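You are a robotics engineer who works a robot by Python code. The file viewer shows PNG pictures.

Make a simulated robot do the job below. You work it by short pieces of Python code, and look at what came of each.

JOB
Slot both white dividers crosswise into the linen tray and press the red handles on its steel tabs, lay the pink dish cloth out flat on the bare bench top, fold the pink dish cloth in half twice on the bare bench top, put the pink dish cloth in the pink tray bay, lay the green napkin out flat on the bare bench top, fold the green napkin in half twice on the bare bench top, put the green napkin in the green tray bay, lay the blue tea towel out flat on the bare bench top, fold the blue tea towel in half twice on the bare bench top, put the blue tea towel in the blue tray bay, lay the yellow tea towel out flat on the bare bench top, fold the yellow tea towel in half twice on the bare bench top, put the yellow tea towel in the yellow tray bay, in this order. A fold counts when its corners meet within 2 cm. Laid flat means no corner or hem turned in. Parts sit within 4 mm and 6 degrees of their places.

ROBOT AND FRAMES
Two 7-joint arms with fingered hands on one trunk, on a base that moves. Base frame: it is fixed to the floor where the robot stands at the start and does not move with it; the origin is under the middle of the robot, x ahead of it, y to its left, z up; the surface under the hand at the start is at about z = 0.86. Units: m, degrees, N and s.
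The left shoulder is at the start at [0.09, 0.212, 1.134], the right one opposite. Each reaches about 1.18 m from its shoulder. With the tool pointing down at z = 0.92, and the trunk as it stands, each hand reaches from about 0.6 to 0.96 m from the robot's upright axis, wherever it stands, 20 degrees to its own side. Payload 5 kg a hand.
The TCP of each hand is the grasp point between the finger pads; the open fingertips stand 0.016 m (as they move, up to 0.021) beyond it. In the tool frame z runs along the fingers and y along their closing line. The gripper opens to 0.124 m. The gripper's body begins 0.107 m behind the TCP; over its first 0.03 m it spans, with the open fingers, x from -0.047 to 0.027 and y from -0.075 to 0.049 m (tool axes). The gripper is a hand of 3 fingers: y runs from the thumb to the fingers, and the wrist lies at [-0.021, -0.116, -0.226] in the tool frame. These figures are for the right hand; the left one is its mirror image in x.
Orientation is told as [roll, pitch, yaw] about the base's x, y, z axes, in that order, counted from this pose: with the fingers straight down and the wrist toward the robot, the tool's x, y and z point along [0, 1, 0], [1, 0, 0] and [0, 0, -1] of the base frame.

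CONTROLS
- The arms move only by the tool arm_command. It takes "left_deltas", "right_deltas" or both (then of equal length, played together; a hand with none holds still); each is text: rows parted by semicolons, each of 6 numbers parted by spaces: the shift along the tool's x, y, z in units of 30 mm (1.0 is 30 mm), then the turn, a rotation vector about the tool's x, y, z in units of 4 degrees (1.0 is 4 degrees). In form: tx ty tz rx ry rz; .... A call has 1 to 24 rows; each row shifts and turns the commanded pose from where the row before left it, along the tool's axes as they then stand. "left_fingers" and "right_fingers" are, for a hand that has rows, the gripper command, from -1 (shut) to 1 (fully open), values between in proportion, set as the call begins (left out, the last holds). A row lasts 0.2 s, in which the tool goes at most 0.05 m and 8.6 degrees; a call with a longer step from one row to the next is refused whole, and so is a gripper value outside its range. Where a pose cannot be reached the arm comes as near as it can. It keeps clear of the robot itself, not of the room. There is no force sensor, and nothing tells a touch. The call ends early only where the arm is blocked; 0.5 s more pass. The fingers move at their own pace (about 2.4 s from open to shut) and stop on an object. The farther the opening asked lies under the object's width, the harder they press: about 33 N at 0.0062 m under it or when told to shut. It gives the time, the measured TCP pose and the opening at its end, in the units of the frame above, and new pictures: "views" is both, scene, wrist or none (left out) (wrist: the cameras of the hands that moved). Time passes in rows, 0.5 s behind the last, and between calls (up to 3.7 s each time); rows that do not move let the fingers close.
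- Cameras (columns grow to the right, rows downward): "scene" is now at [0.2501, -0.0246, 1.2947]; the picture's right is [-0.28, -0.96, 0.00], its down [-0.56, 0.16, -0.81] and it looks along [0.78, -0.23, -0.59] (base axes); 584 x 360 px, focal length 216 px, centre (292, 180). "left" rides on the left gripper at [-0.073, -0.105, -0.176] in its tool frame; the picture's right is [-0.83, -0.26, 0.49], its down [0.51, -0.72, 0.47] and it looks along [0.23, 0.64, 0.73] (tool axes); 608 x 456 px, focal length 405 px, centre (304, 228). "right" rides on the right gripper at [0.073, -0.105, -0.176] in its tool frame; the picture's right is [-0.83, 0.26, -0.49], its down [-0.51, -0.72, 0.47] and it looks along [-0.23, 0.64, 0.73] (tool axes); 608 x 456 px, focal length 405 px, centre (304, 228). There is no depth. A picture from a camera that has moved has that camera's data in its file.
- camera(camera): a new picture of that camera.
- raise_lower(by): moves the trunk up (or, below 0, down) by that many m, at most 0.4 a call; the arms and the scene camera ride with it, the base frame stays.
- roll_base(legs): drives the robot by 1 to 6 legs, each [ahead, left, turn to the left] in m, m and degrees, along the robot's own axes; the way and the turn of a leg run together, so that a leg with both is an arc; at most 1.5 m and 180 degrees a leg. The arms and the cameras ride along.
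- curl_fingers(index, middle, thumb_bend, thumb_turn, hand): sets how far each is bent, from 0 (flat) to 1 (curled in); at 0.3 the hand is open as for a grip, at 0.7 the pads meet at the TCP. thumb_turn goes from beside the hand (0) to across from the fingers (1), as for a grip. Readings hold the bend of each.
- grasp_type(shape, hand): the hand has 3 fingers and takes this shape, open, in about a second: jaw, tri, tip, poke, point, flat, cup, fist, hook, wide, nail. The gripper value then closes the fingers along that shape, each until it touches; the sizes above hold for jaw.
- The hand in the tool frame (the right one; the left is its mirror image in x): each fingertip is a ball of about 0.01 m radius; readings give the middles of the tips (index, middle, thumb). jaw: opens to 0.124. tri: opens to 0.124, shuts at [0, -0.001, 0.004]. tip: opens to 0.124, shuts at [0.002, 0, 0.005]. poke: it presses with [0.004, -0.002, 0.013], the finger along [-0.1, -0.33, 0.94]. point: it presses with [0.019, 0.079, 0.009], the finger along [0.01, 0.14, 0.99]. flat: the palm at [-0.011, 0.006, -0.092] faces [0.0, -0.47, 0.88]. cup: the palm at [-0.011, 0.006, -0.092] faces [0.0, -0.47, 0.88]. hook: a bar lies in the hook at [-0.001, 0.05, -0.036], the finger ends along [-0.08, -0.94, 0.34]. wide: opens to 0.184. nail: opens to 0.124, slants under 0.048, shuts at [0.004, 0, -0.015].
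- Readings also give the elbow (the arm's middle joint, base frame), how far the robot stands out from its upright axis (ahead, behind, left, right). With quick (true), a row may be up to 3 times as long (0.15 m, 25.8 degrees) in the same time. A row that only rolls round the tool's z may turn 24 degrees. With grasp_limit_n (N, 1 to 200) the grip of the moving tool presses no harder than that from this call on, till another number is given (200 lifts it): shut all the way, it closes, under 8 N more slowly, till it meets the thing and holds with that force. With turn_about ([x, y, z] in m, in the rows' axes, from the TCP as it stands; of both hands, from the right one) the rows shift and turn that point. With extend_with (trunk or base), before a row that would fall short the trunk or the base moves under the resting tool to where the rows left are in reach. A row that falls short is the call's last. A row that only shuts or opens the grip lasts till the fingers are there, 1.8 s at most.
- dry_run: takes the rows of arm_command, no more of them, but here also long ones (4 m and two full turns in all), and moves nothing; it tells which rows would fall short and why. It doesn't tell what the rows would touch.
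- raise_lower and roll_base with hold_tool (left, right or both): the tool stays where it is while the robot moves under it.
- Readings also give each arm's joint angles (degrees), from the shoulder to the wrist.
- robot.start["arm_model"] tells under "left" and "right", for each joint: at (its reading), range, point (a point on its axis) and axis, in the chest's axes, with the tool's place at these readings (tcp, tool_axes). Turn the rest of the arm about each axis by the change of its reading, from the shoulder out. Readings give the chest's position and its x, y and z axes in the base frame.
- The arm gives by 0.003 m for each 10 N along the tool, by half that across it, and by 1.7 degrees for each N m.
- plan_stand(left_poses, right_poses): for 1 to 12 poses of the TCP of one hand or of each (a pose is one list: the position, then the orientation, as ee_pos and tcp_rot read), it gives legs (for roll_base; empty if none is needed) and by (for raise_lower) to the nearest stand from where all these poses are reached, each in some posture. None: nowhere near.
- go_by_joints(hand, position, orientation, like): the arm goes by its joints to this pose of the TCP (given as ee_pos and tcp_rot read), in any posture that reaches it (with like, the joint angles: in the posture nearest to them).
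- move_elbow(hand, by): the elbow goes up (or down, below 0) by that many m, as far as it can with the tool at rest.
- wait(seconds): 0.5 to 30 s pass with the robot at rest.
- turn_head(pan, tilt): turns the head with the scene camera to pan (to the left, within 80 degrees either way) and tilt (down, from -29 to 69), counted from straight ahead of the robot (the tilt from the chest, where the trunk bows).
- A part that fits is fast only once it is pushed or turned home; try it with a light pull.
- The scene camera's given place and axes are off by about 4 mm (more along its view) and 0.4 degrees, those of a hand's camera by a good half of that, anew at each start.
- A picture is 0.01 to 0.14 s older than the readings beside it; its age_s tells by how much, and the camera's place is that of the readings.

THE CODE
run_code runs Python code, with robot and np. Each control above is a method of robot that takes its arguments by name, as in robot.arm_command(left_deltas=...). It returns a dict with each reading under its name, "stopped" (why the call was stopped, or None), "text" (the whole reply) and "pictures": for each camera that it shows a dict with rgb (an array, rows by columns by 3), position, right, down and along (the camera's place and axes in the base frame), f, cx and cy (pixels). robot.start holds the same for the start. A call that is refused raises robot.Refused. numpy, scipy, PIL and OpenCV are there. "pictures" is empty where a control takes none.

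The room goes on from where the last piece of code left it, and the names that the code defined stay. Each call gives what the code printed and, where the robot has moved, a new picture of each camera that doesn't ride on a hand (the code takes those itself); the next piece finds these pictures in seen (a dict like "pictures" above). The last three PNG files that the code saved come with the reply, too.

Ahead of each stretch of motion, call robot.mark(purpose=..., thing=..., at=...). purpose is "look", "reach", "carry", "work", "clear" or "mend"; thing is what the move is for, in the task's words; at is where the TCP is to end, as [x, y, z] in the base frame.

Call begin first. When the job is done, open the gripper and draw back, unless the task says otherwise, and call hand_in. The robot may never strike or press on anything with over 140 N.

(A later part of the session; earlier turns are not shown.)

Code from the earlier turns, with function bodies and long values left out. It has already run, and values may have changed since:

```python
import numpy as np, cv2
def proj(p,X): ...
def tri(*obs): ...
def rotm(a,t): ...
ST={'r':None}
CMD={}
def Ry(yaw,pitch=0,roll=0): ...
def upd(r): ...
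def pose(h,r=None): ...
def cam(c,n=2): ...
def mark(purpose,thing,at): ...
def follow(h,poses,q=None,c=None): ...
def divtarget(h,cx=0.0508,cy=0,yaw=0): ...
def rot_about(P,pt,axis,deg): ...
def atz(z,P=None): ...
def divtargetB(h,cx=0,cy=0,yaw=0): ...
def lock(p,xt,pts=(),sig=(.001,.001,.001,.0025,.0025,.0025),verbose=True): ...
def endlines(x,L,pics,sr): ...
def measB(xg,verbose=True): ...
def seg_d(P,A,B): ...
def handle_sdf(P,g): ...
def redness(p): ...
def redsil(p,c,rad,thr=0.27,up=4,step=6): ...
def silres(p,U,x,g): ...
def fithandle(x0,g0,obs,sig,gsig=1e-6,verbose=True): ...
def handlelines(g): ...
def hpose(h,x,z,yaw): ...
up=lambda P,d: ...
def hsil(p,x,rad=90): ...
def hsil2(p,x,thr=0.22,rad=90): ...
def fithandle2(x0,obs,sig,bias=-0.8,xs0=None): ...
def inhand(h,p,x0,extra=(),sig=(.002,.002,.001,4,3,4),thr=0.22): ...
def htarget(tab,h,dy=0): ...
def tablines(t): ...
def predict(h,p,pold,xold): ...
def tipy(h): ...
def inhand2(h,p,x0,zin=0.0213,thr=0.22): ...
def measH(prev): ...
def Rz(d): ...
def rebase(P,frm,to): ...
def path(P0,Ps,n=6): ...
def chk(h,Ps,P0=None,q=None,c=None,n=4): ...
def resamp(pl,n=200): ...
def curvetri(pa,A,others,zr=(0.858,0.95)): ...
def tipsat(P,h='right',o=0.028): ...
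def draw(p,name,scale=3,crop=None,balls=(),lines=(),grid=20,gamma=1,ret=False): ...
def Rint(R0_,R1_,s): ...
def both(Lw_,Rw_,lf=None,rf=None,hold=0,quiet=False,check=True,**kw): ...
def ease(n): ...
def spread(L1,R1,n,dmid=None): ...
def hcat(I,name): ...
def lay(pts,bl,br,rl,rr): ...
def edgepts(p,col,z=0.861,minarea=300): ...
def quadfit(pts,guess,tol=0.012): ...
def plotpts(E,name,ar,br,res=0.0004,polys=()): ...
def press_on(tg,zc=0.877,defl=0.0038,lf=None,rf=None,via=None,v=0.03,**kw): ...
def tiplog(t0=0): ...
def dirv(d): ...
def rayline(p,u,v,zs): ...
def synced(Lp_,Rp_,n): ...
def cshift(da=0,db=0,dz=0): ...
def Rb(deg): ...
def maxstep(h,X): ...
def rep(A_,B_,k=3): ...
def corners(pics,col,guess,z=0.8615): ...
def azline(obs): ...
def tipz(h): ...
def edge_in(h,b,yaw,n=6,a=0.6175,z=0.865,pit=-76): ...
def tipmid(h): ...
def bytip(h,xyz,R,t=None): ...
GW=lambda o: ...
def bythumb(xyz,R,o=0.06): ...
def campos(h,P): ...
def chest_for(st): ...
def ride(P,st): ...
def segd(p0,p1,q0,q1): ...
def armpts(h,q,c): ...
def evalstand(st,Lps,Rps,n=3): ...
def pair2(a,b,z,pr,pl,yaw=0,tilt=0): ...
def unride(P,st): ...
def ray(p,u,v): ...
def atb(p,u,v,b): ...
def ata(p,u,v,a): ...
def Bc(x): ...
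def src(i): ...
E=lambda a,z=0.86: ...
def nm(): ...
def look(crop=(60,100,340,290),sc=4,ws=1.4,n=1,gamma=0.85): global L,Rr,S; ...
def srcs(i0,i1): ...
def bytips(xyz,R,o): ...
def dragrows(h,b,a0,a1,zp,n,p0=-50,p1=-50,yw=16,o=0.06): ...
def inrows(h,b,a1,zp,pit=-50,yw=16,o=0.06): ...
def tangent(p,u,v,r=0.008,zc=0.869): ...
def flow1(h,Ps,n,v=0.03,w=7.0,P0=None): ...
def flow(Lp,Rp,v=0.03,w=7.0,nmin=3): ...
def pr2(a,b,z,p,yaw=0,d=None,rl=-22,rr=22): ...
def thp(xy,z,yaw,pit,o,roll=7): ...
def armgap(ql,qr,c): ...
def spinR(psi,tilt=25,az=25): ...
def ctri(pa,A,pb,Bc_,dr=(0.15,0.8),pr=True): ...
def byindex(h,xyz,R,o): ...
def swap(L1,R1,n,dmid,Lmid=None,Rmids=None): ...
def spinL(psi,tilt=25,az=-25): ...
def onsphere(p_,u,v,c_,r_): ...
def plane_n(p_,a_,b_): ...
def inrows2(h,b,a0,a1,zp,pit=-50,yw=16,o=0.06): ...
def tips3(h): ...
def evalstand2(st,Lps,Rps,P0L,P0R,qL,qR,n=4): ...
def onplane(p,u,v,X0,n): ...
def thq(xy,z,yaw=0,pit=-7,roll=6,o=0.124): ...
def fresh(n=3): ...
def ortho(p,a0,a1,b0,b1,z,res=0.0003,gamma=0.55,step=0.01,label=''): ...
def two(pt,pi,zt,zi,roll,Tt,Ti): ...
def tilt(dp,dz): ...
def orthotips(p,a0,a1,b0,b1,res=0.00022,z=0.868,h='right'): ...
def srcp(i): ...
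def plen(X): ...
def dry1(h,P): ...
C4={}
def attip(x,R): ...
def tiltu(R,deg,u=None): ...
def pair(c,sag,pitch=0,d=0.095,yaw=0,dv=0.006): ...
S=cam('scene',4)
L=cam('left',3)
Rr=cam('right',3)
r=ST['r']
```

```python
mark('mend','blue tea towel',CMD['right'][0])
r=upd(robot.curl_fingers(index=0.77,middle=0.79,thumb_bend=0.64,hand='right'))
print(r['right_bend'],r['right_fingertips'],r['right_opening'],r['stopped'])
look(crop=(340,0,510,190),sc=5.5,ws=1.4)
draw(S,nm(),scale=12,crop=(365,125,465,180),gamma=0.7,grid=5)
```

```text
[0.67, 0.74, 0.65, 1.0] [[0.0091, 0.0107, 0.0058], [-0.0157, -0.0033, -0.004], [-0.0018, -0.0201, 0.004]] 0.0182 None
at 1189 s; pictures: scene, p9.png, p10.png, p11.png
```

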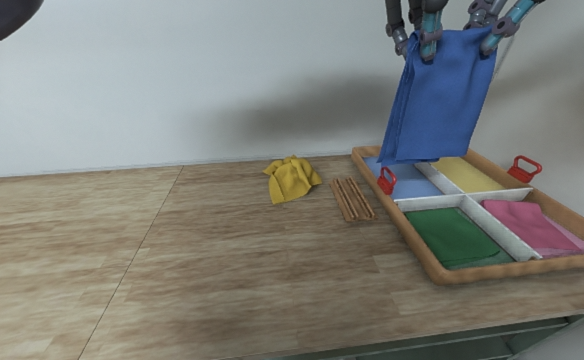

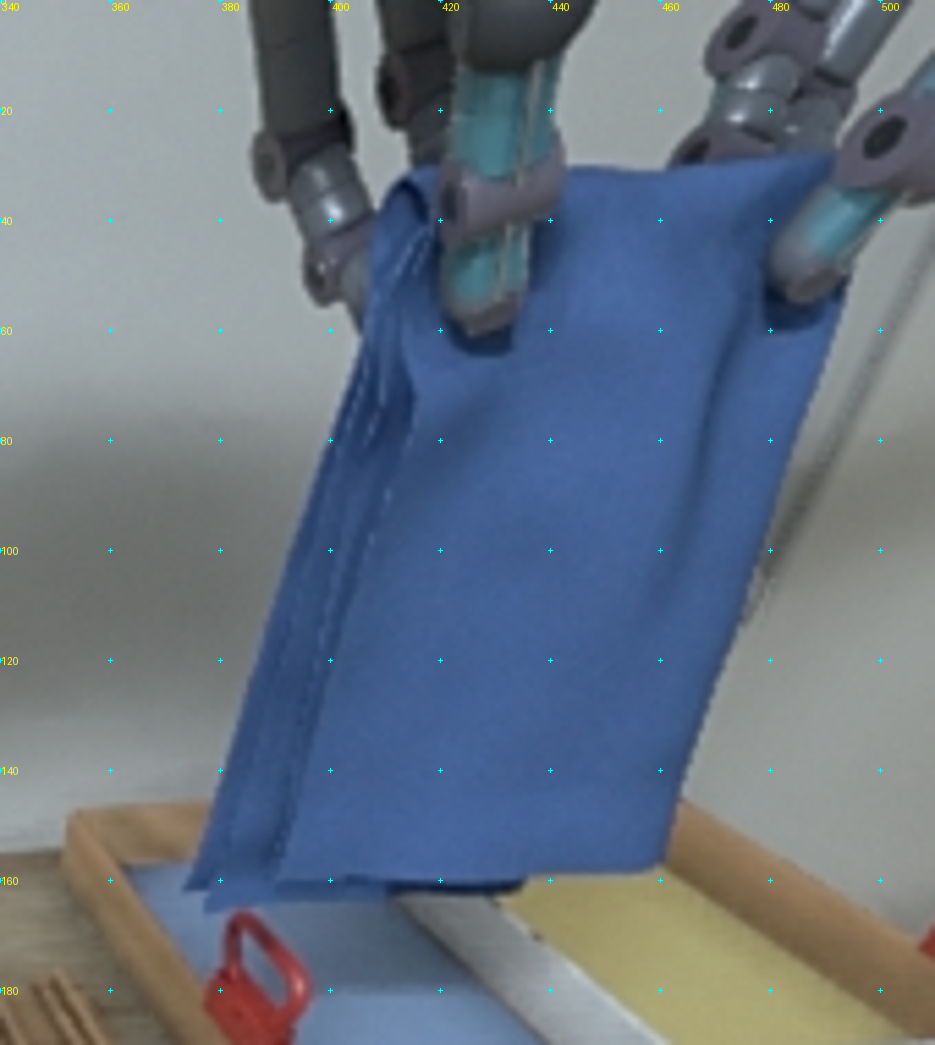

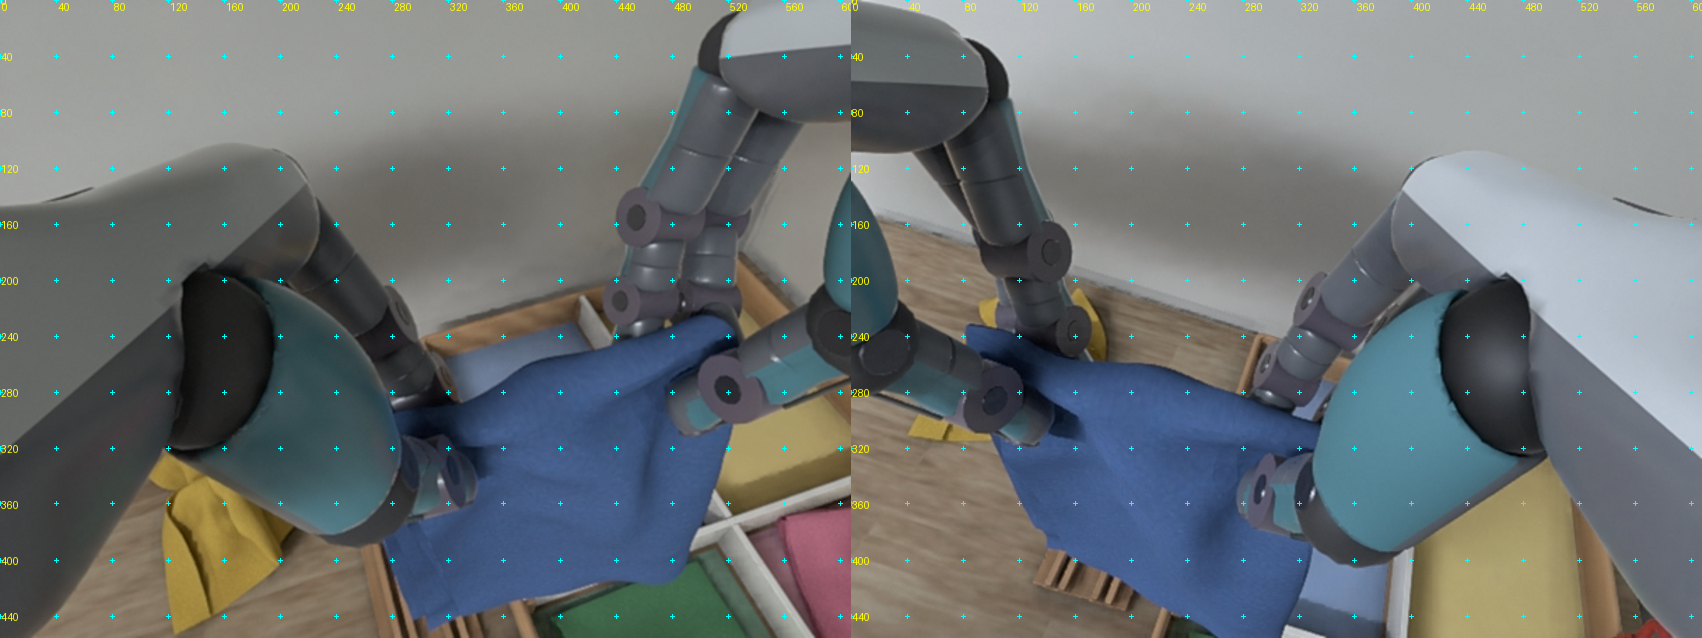

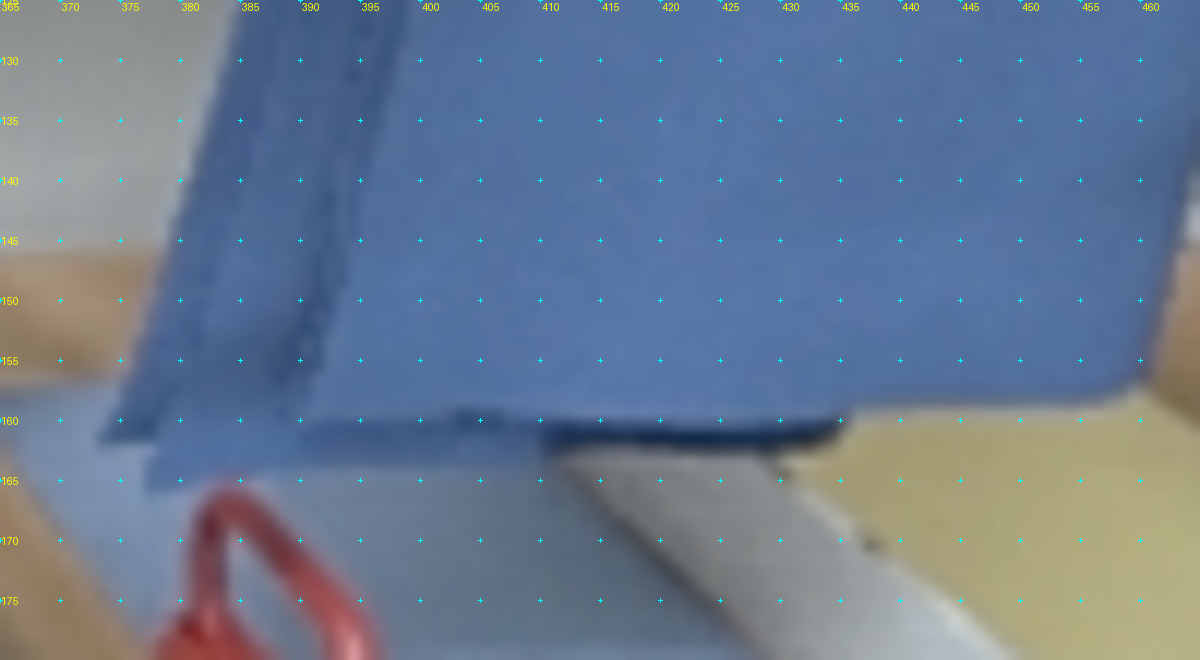

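```python
r=upd(robot.curl_fingers(index=0.80,hand='right'))
print(r['right_bend'],r['right_fingertips'],r['right_opening'],r['stopped'])
r=upd(robot.curl_fingers(index=0.84,middle=0.86,thumb_bend=0.60,hand='right'))
print(r['right_bend'],r['right_fingertips'],r['right_opening'],r['stopped'])
look(crop=(340,0,510,190),sc=5.5,ws=1.4)
draw(S,nm(),scale=12,crop=(365,125,465,180),gamma=0.7,grid=5)
```

```text
[0.75, 0.79, 0.64, 1.0] [[0.008, -0.0036, -0.0051], [-0.0141, -0.0073, -0.0158], [-0.0017, -0.0231, 0.0037]] 0.0085 None
[0.78, 0.84, 0.6, 1.0] [[0.0081, -0.0112, -0.0129], [-0.0139, -0.0159, -0.0287], [-0.0027, -0.0293, 0.0042]] 0.0118 None
at 1195 s; pictures: scene, p12.png, p13.png, p14.png
```

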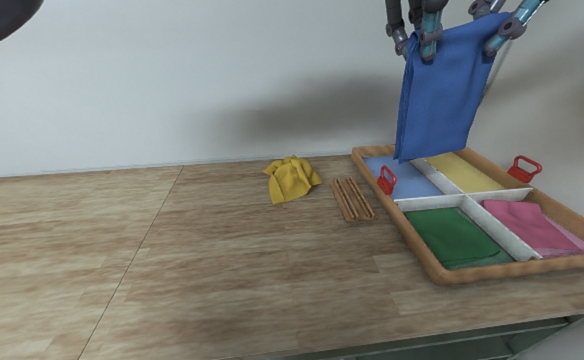

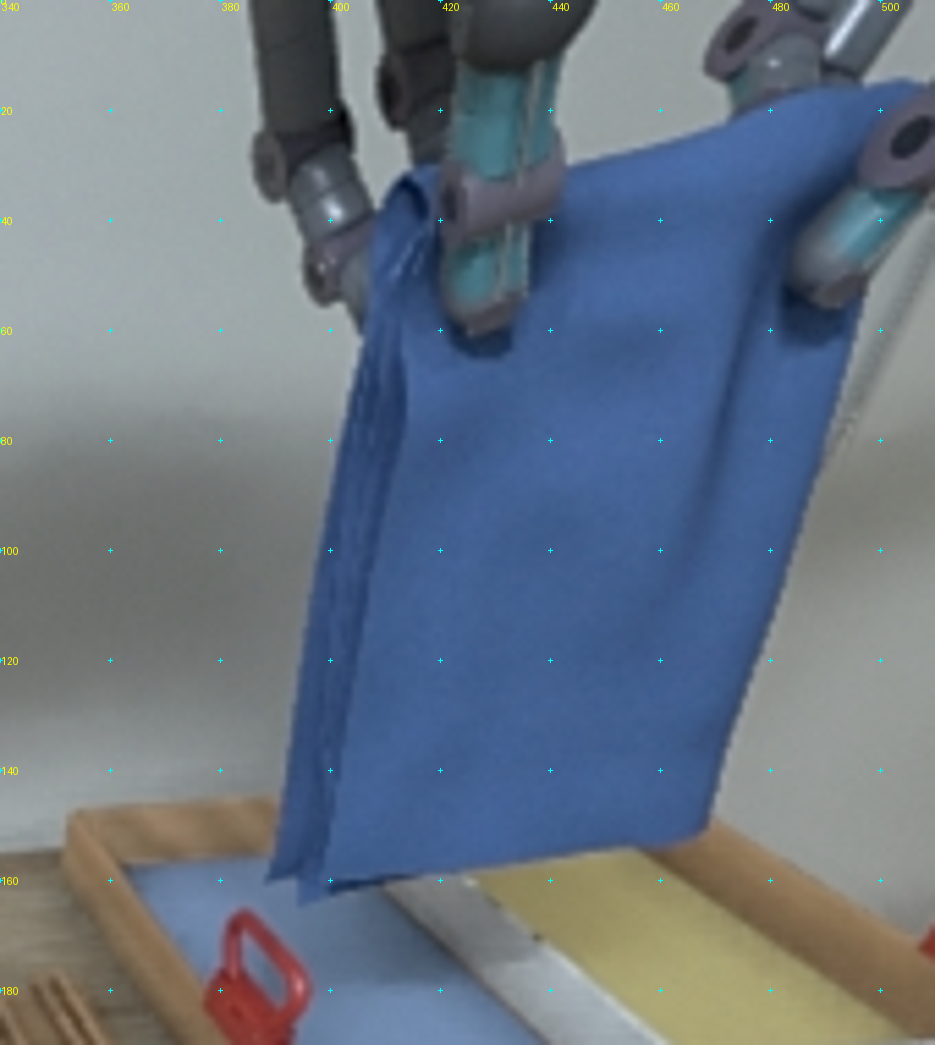

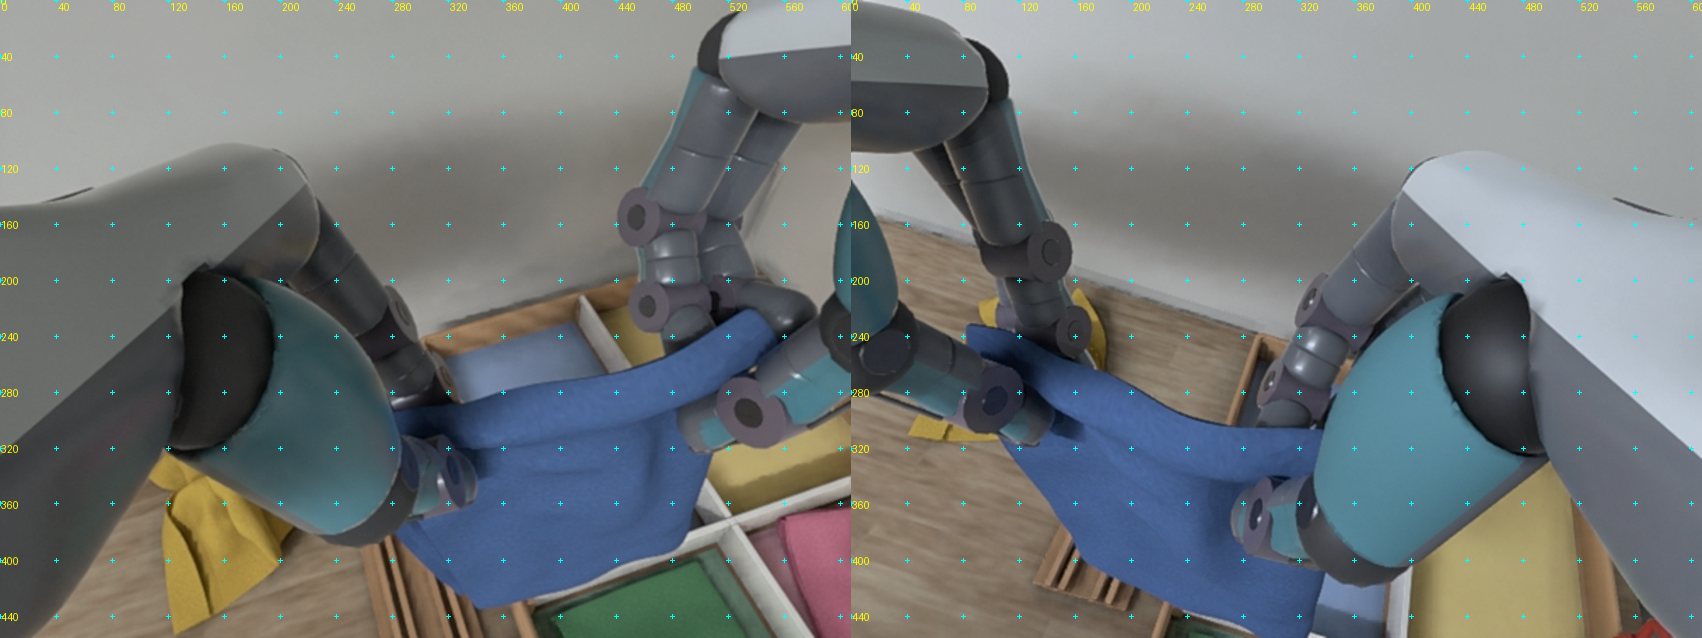

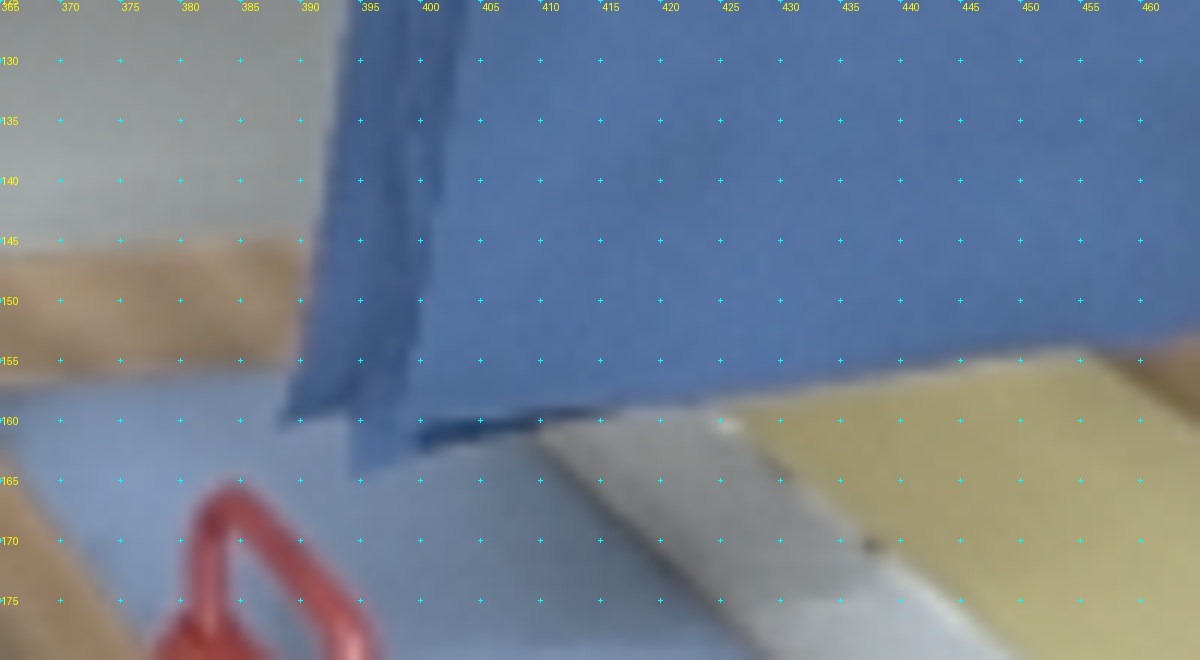

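```python
S=cam('scene',4); L=cam('left',3); Rr=cam('right',3)
hcat([draw(L,None,scale=8,crop=(285,370,385,456),gamma=0.6,grid=10,ret=True),draw(Rr,None,scale=8,crop=(120,340,220,426),gamma=0.6,grid=10,ret=True)],nm())
draw(S,nm(),scale=22,crop=(380,140,425,170),gamma=0.6,grid=5)
print(np.round(tips3('right'),3),np.round(tips3('left'),3))
```

```text
[[ 0.882 -0.349  1.282]
 [ 0.877 -0.375  1.29 ]
 [ 0.864 -0.353  1.263]] [[ 0.895 -0.266  1.26 ]
 [ 0.897 -0.246  1.249]
 [ 0.874 -0.259  1.257]]
at 1196 s; pictures: p15.png, p16.png
```

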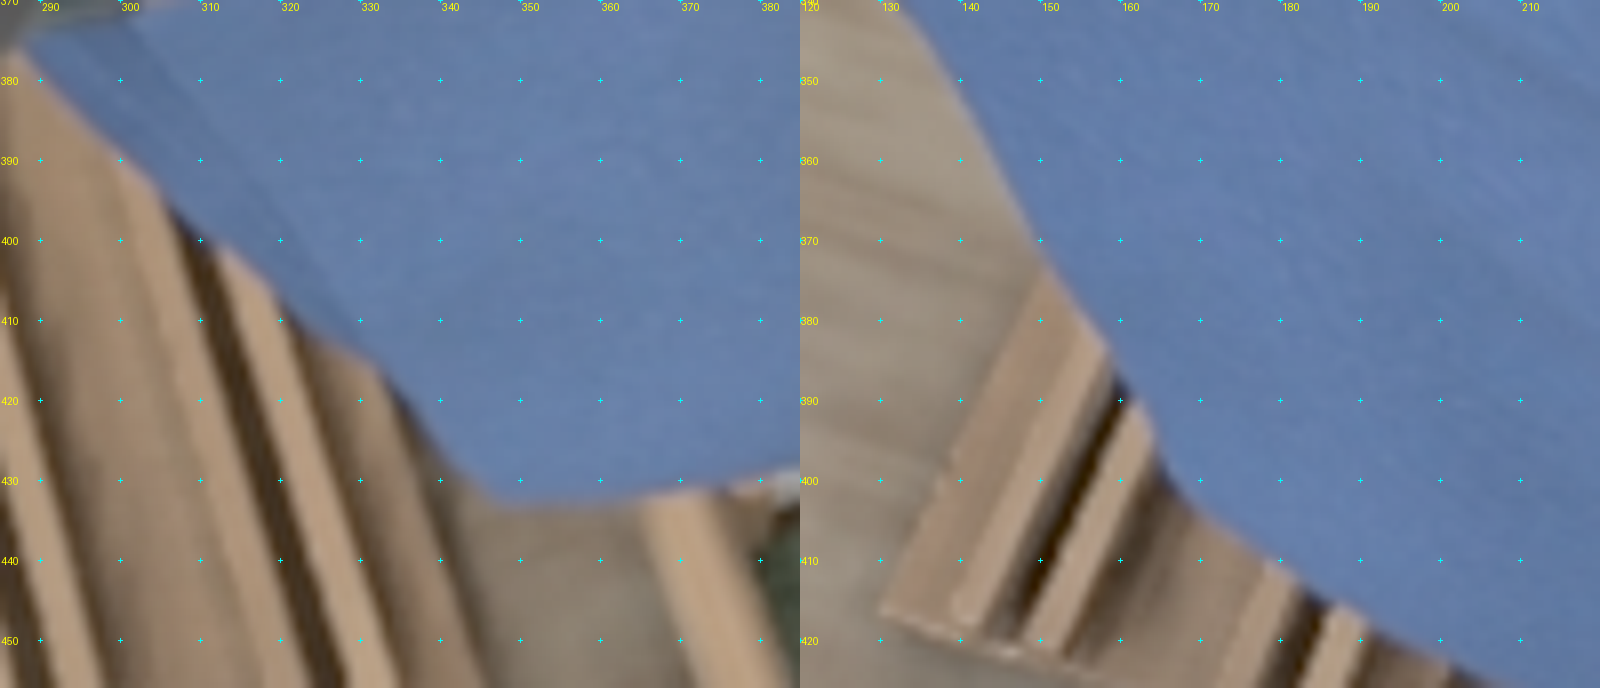

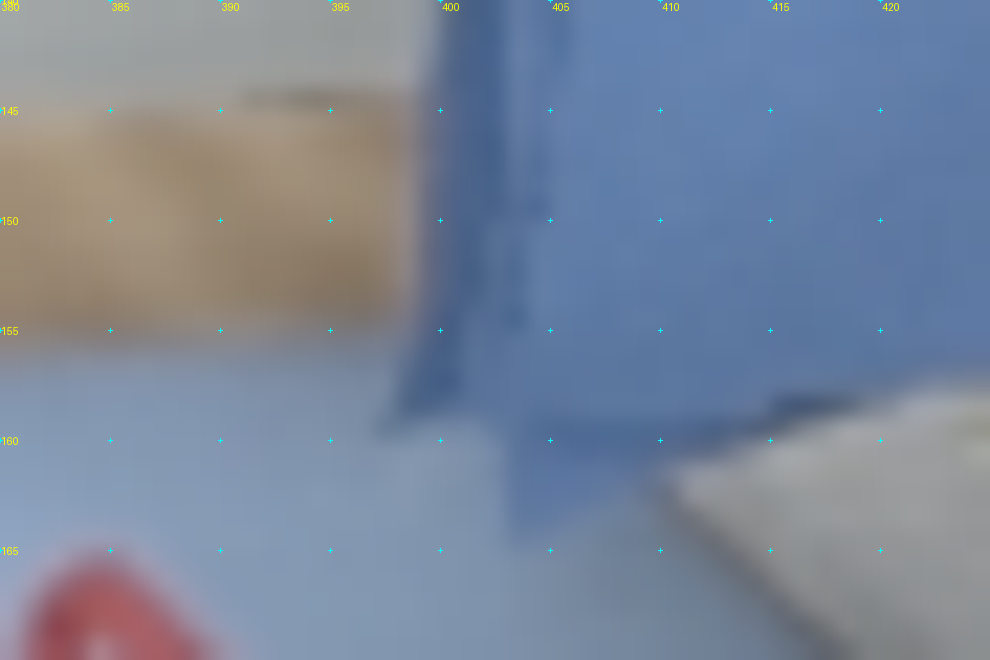

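```python
r=robot.camera(camera='scene'); print({k:r[k] for k in r if k in('clock','right_bend','right_fingertips','right_opening')})
look(crop=(340,0,530,190),sc=5,ws=1.4,n=3)
draw(S,nm(),scale=12,crop=(380,125,490,180),gamma=0.7,grid=5)
```

```text
{}
at 1196 s; pictures: p17.png, p18.png, p19.png
```

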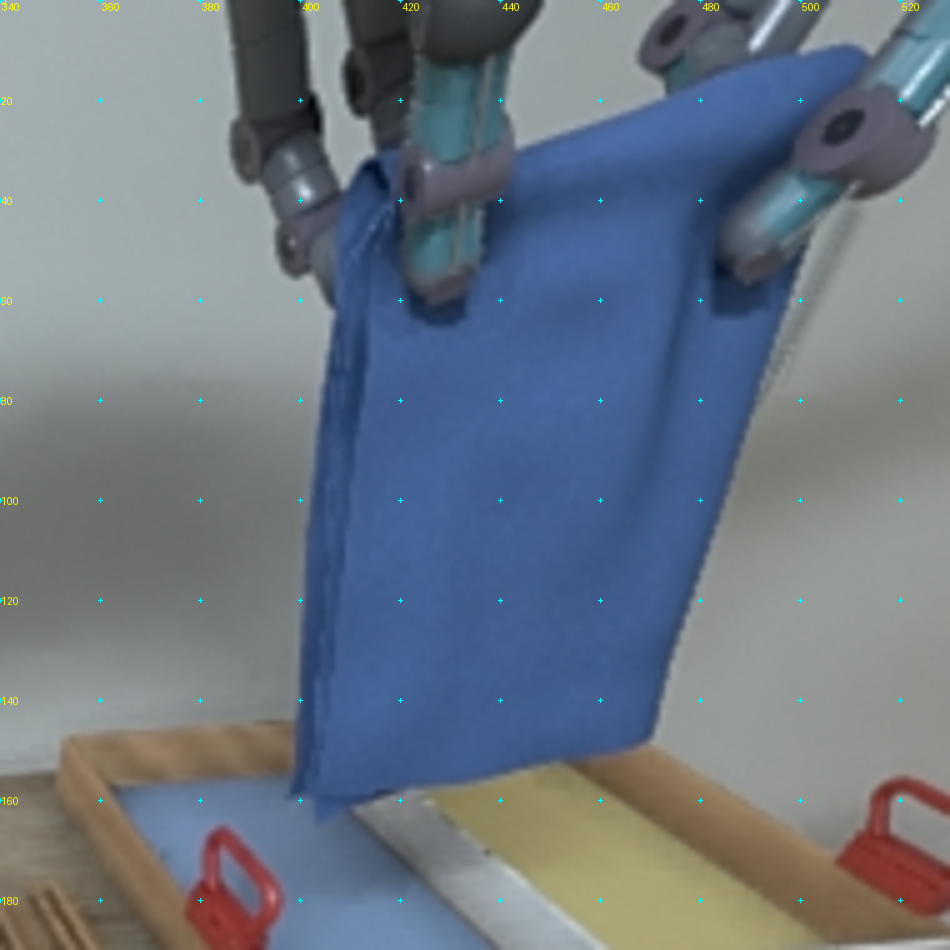

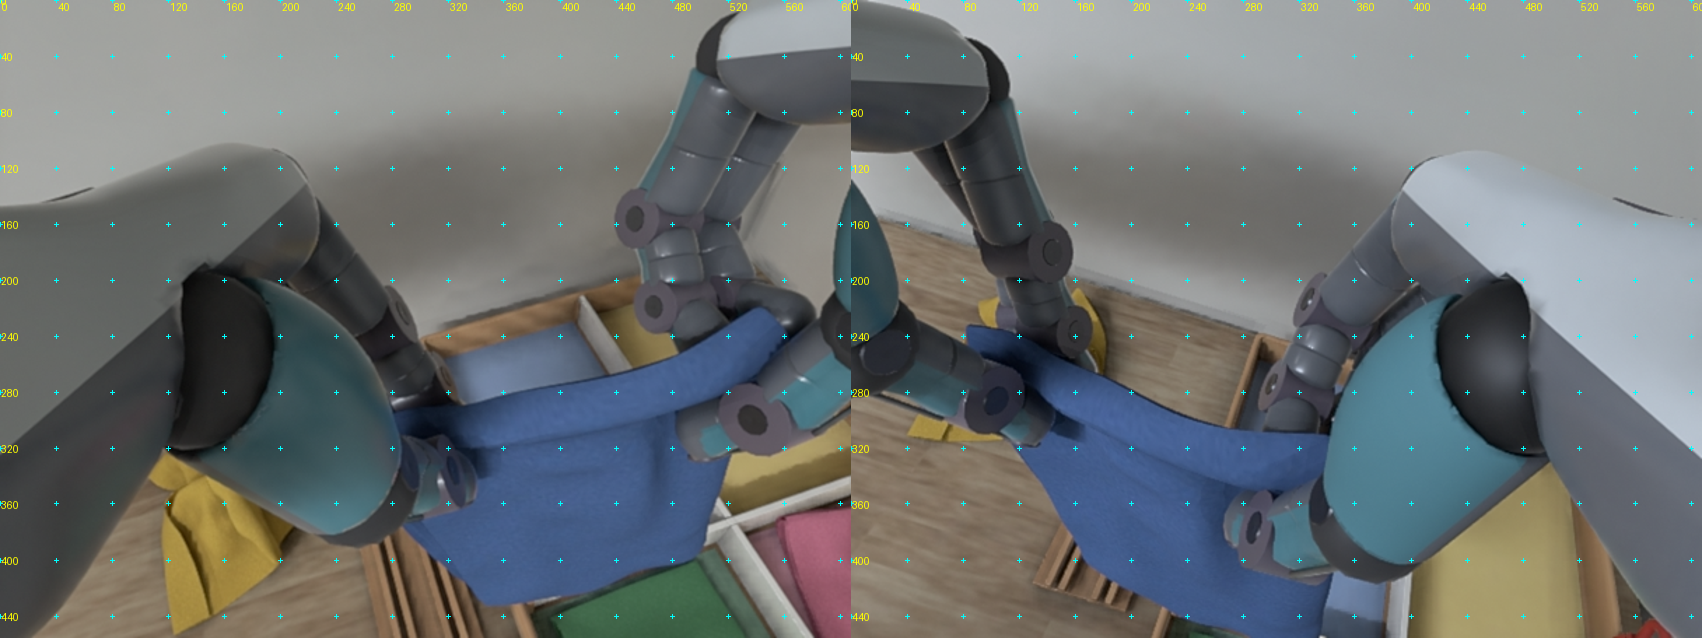

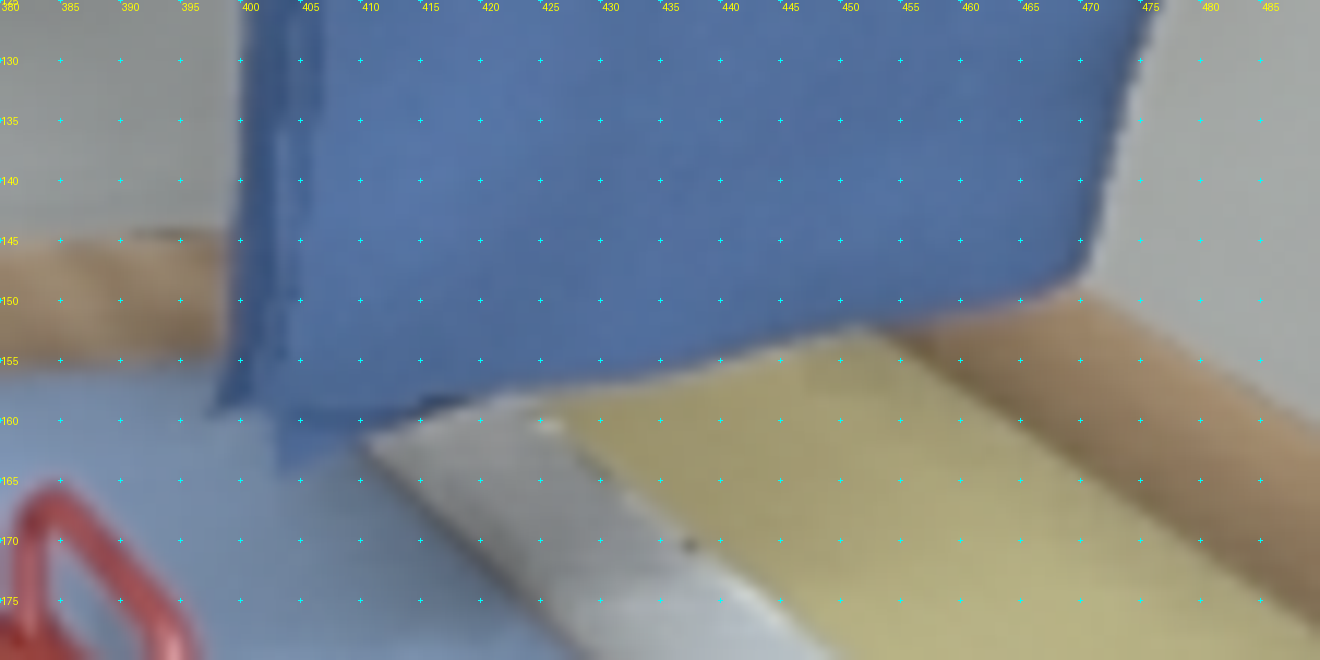

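```python
hcat([draw(L,None,scale=8,crop=(295,375,385,456),gamma=0.6,grid=10,ret=True),draw(Rr,None,scale=8,crop=(130,350,220,431),gamma=0.6,grid=10,ret=True)],nm())
draw(S,nm(),scale=30,crop=(392,145,418,168),gamma=0.6,grid=2)
print('l1',tri((S,402,159),(L,346.5,432.5),(Rr,168,403)))
print('l4',tri((S,397,160),(L,325,412.5)))
print('br',tri((S,470,148),(L,503,391)))
print('vertex',tri((S,511,9),(L,548,220)))
for k,s_ in (('l4',(397,160)),('l3',(403,165)),('l2',(400.5,158.5))):
    print(k,[np.round(ata(S,*s_,a_),3).tolist() for a_ in (0.87,0.88,0.89,0.90)])
    print('   L',[np.round(proj(L,ata(S,*s_,a_))).tolist() for a_ in (0.87,0.88,0.89,0.90)],'R',[np.round(proj(Rr,ata(S,*s_,a_))).tolist() for a_ in (0.87,0.88,0.89,0.90)])
```

```text
l1 (array([ 0.8744, -0.2707,  1.0648]), [array([-1.5, -1.3]), array([-2.1,  2.4]), array([4.2, 4. ])])
l4 (array([ 0.8943, -0.2675,  1.0517]), [array([-4.1, -1.6]), array([9.2, 4.4])])
br (array([ 0.8652, -0.4085,  1.0844]), [array([0.1, 0. ]), array([-0.2, -0.1])])
vertex (array([ 0.8756, -0.3658,  1.3083]), [array([-0.7,  0.2]), array([2.2, 0.3])])
l4 [[0.87, -0.262, 1.062], [0.88, -0.269, 1.056], [0.89, -0.275, 1.05], [0.9, -0.282, 1.043]]
   L [[336.0, 444.0], [340.0, 432.0], [344.0, 420.0], [347.0, 409.0]] R [[160.0, 409.0], [174.0, 403.0], [186.0, 396.0], [197.0, 390.0]]
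l3 [[0.87, -0.279, 1.049], [0.88, -0.286, 1.042], [0.89, -0.293, 1.036], [0.9, -0.301, 1.029]]
   L [[355.0, 442.0], [359.0, 430.0], [362.0, 418.0], [365.0, 408.0]] R [[180.0, 420.0], [192.0, 413.0], [204.0, 407.0], [215.0, 401.0]]
l2 [[0.87, -0.268, 1.066], [0.88, -0.275, 1.059], [0.89, -0.282, 1.053], [0.9, -0.289, 1.047]]
   L [[343.0, 441.0], [347.0, 428.0], [351.0, 416.0], [355.0, 405.0]] R [[167.0, 411.0], [180.0, 404.0], [193.0, 398.0], [204.0, 392.0]]
at 1196 s; pictures: p20.png, p21.png
```

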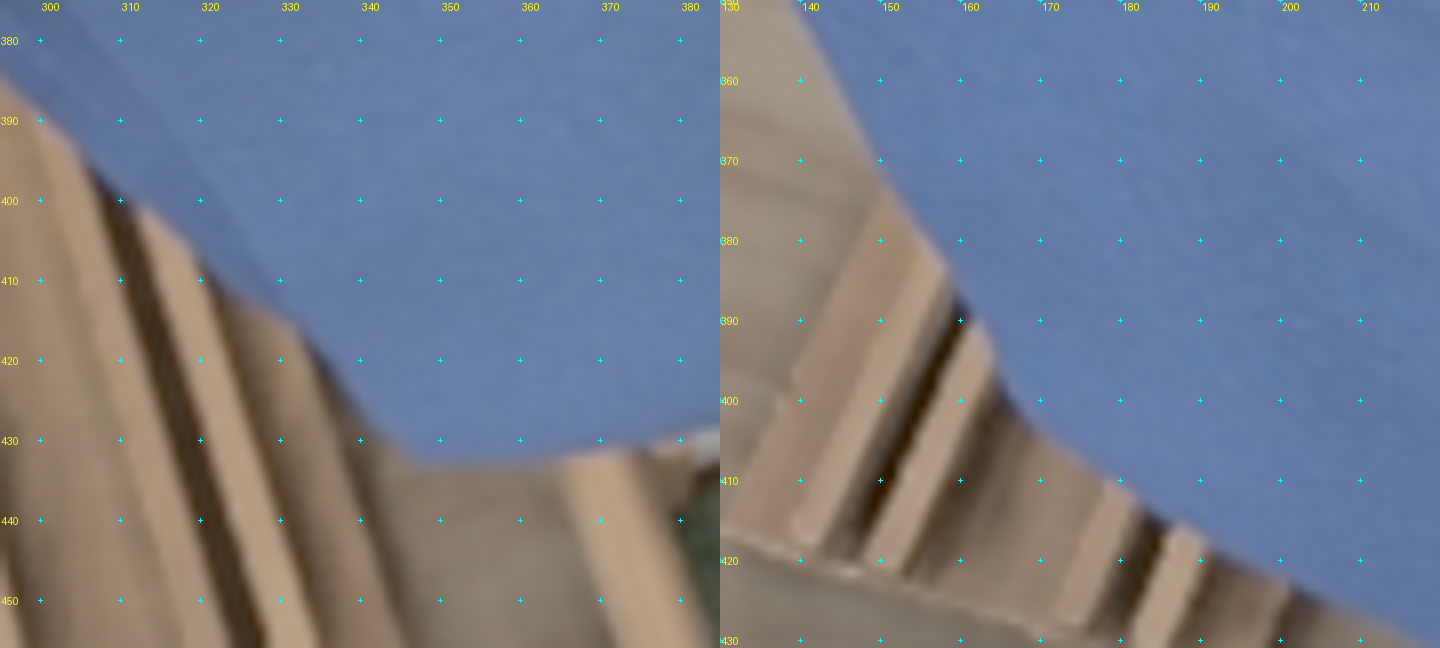

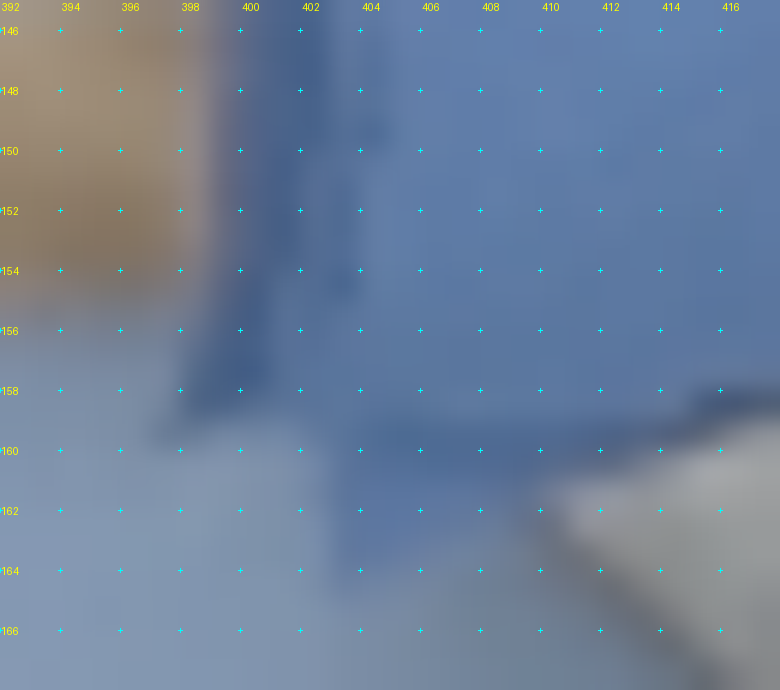

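```python
Zx=np.array([0,0,1.]); Xx=np.array([1.,0,0])
cN=np.array([0.879,-0.308,1.268]); RN=rotm(Zx,np.radians(-6))@rotm(Xx,np.radians(-10.5))
REL={h:(RN.T@(CMD[h][0]-cN),RN.T@CMD[h][1]) for h in ('left','right')}
def pk(a,b,z,pitch=0,yaw=0,sag=0):
    Rm=rotm(Zx,np.radians(yaw))@Ry(0,pitch,0)@Ry(0,0,0).T@rotm(Xx,np.radians(sag)); c=np.array([a,b,z])
    return tuple((c+Rm@REL[h][0],Rm@REL[h][1]) for h in ('left','right'))
print({h:np.round(REL[h][0],3) for h in REL})
Pe=pk(0.890,-0.315,1.262)
A_,B_=synced([Pe[0]],[Pe[1]],6)
mark('carry','blue tea towel',Pe[1][0])
both(A_,B_,hold=2)
print(ST['r']['right_bend'],ST['r']['right_fingertips'])
look(crop=(340,0,530,190),sc=5,ws=1.4,n=3)
draw(S,nm(),scale=12,crop=(375,125,485,180),gamma=0.7,grid=5)
```

```text
{'left': array([0.008, 0.054, 0.004]), 'right': array([ 0.019, -0.044, -0.007])}
t 1197.8 stopped: None base [ 0.251   0.0215 -9.6   ] chest z 1.144
  left [ 0.8971 -0.2611  1.2663] [-15.3  -1.2   6.2] open 0.0 elb [0.79 0.24 1.38] q [155  15 -83  97  82 -93 103] err [-1.4  0.4 -0.1]
  right [ 0.9092 -0.3566  1.2521] [30.5 -1.3  5.7] open 0.0197 elb [ 0.5  -0.64  1.14] q [121  60 -47  98 102 -83  37] err [ 0.5  1.9 -2.6]
[0.83, 0.86, 0.42, 1.0] [[0.0076, -0.0161, -0.0267], [-0.013, -0.0161, -0.0355], [-0.0015, -0.0311, 0.004]]
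at 1198 s; pictures: scene, p22.png, p23.png, p24.png
```

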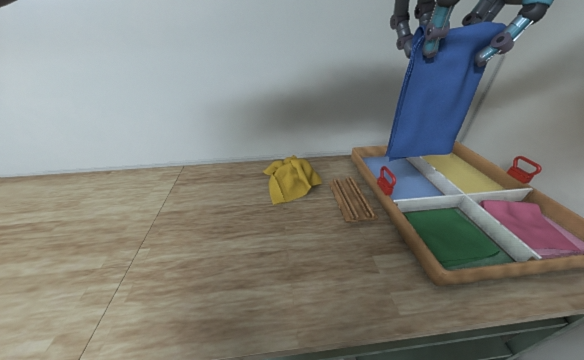

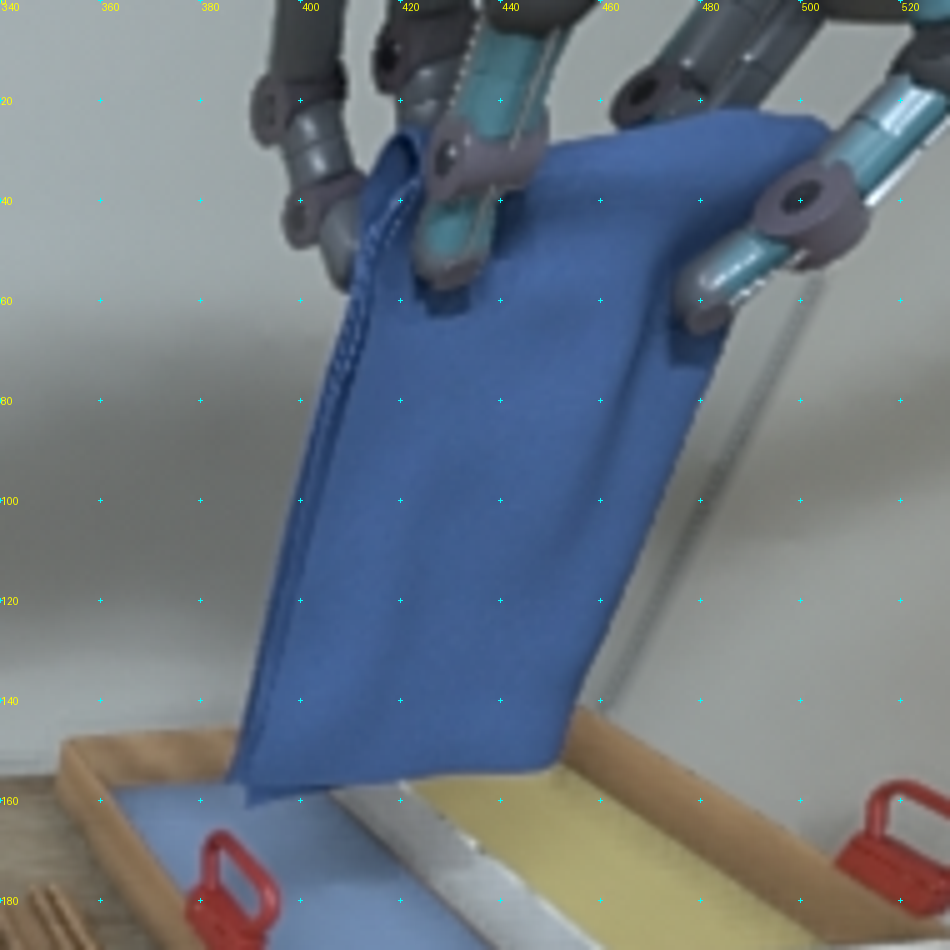

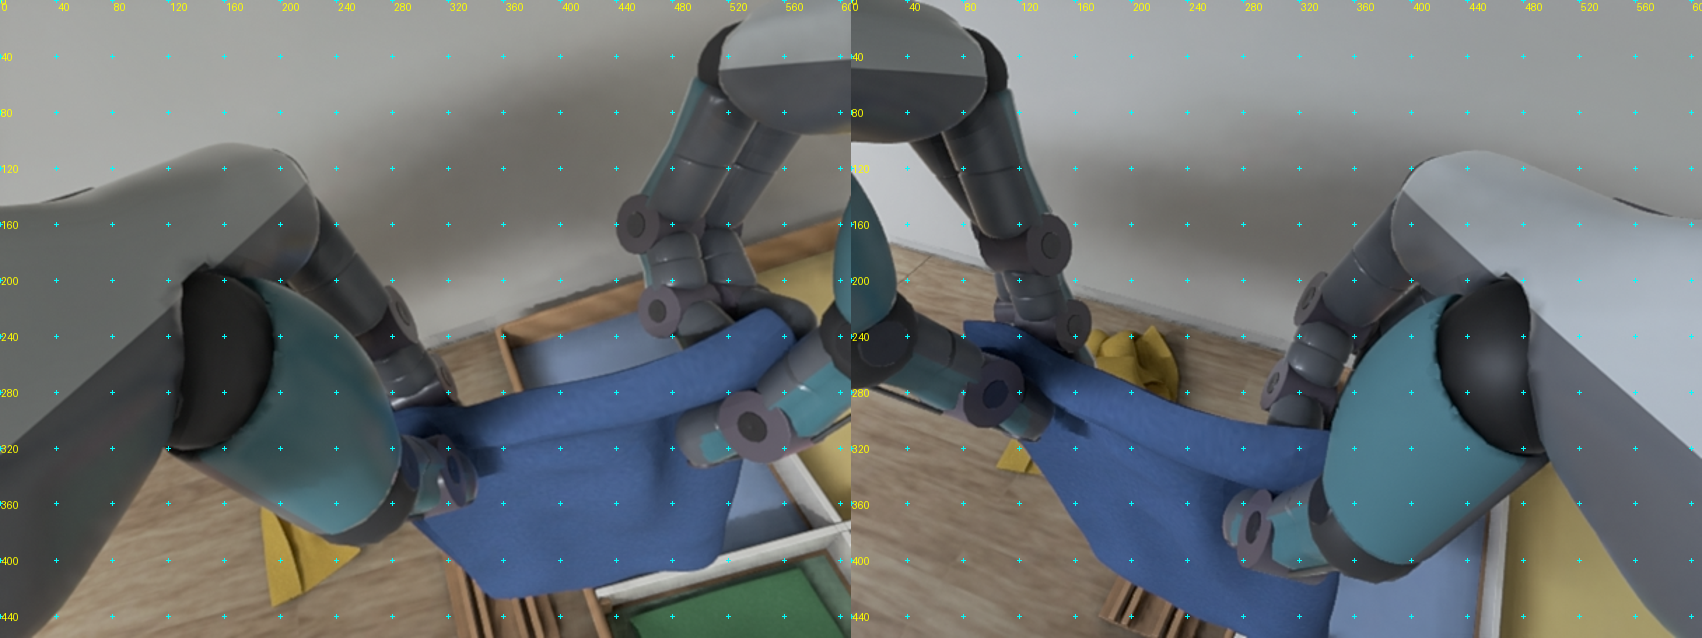

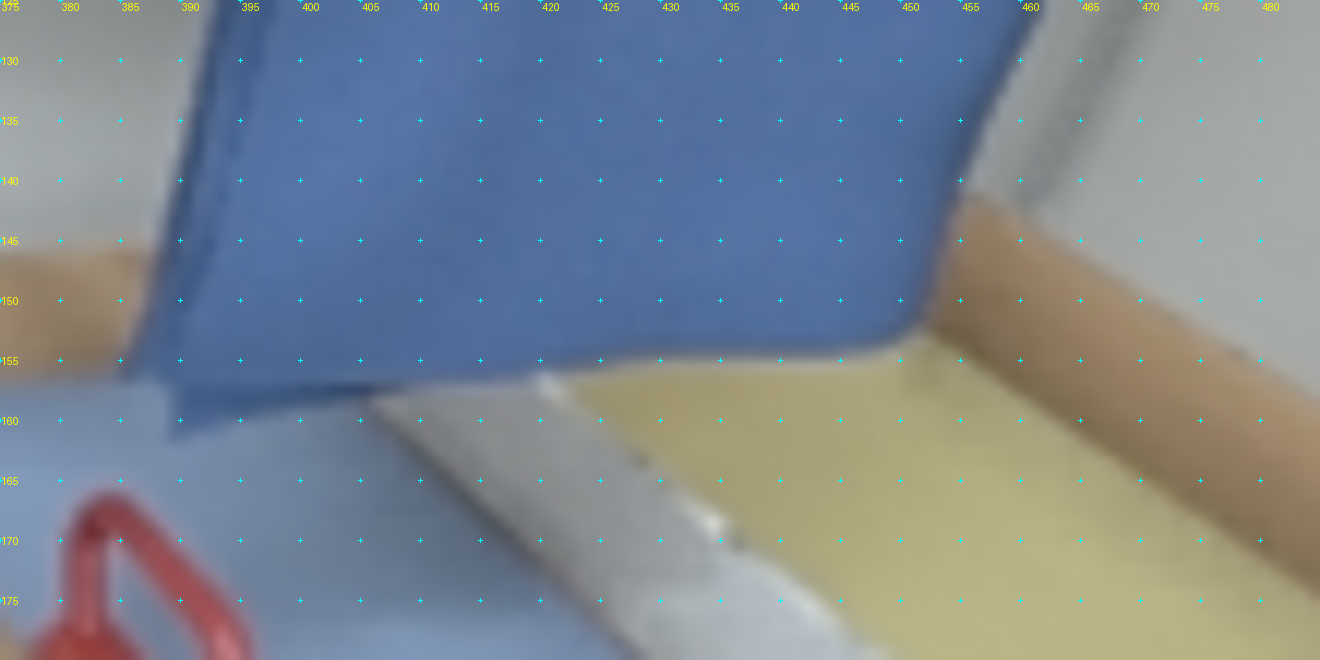

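```python
print('l1',tri((S,389.5,156.7),(L,356,427),(Rr,180,400)))
print('br',tri((S,451,153.5),(L,512,401)))
print('vertex',tri((S,505,25),(L,556,222)))
print(np.round(tips3('right'),3),np.round(tips3('left'),3))
WP=[(0.925,-0.385,1.225,0),(0.957,-0.420,1.155,2),(0.975,-0.424,1.085,5),(1.022,-0.424,1.022,8),(1.075,-0.424,0.968,11),(1.113,-0.424,0.932,13),(1.135,-0.424,0.915,14)]
PP=[pk(*w) for w in WP]
A_,B_=synced([p[0] for p in PP],[p[1] for p in PP],22)
print(maxstep('left',A_),maxstep('right',B_))
FL=follow('left',A_); FR=follow('right',B_)
print('err',max(x[1] for x in FL),max(x[1] for x in FR),'elbow b',min(x[2][1] for x in FR),'elbow z',min(x[2][2] for x in FR),np.round(FL[-1][0]),np.round(FR[-1][0]))
for h,P in (('left',A_[-1]),('right',B_[-1])):
    s=1 if h=='right' else -1
    print(h,np.round(P[0],3),'tips',np.round([P[0]+P[1]@np.array(x) for x in ST['r'][h+'_fingertips']],3).tolist(),'knuckle',np.round(P[0]+P[1]@np.array([-0.02*s,0.075,-0.08]),3),'wrist',np.round(P[0]+P[1]@np.array([-0.021*s,-0.116,-0.226]),3),'open tips',np.round(tipsat(P,h,0.042),3).tolist())
```

```text
l1 (array([ 0.8879, -0.2507,  1.0658]), [array([-1.3, -1.5]), array([-2.7,  1.3]), array([3.8, 5.3])])
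br (array([ 0.8786, -0.385 ,  1.0672]), [array([-0.2, -0.1]), array([0.6, 0.3])])
vertex (array([ 0.8924, -0.3836,  1.2909]), [array([-1.2, -0. ]), array([3.9, 1.2])])
[[ 0.893 -0.365  1.279]
 [ 0.896 -0.387  1.276]
 [ 0.878 -0.359  1.247]] [[ 0.902 -0.27   1.264]
 [ 0.903 -0.248  1.256]
 [ 0.882 -0.266  1.261]]
(np.float64(0.027), np.float64(1.1)) (np.float64(0.027), np.float64(1.1))
err 0.00017130913242466636 1.4205945191197703e-05 elbow b -0.6405416575778449 elbow z 1.0562232938502876 [127.  -4. -94.  49.  76. -69.  78.] [111.  34. -58.  39.  96. -78.  -3.]
left [ 1.144 -0.37   0.917] tips [[1.149, -0.379, 0.914], [1.148, -0.357, 0.906], [1.128, -0.375, 0.916]] knuckle [ 1.229 -0.322  0.971] wrist [ 1.071 -0.302  1.152] open tips [[1.175, -0.376, 0.908], [1.171, -0.353, 0.902], [1.113, -0.375, 0.922]]
right [ 1.151 -0.468  0.903] tips [[1.142, -0.476, 0.933], [1.144, -0.498, 0.93], [1.12, -0.47, 0.906]] knuckle [ 1.243 -0.517  0.943] wrist [ 1.093 -0.612  1.105] open tips [[1.18, -0.455, 0.896], [1.18, -0.476, 0.884], [1.12, -0.469, 0.908]]
at 1198 s; pictures: none, as the robot has not moved
```

```python
WP=[(0.925,-0.392,1.228,0),(0.957,-0.421,1.160,2),(0.970,-0.421,1.085,5),(1.014,-0.421,1.022,8),(1.066,-0.421,0.968,11)]
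PP=[pk(*w) for w in WP]
PP+=[((np.array([1.110,-0.366,0.931]),Ry(4,13,-16)),(np.array([1.108,-0.463,0.923]),Ry(2,12,27))),((np.array([1.130,-0.366,0.912]),Ry(3,15,-16)),(np.array([1.124,-0.461,0.906]),Ry(0,14,25)))]
A_,B_=synced([p[0] for p in PP],[p[1] for p in PP],24)
print(maxstep('left',A_),maxstep('right',B_))
mark('carry','blue tea towel',PP[-1][1][0])
both(A_,B_)
look(crop=(330,80,530,240),sc=5,ws=1.4,n=2)
```

```text
(np.float64(0.024), np.float64(1.6)) (np.float64(0.024), np.float64(2.4))
t 1203.6 stopped: None base [ 0.251   0.0215 -9.6   ] chest z 1.148
  left [ 1.1286 -0.3652  0.9096] [-15.7  14.9   3.1] open 0.0 elb [0.84 0.09 1.15] q [125  -1 -92  53  76 -69  77] err [-1.4  0.8 -2.4]
  right [ 1.1241 -0.4574  0.9049] [25.2 14.   0.1] open 0.0206 elb [ 0.63 -0.55  1.05] q [108  41 -59  57  89 -76  11] err [ 0.1  3.6 -1.1]
at 1204 s; pictures: scene, p25.png, p26.png
```

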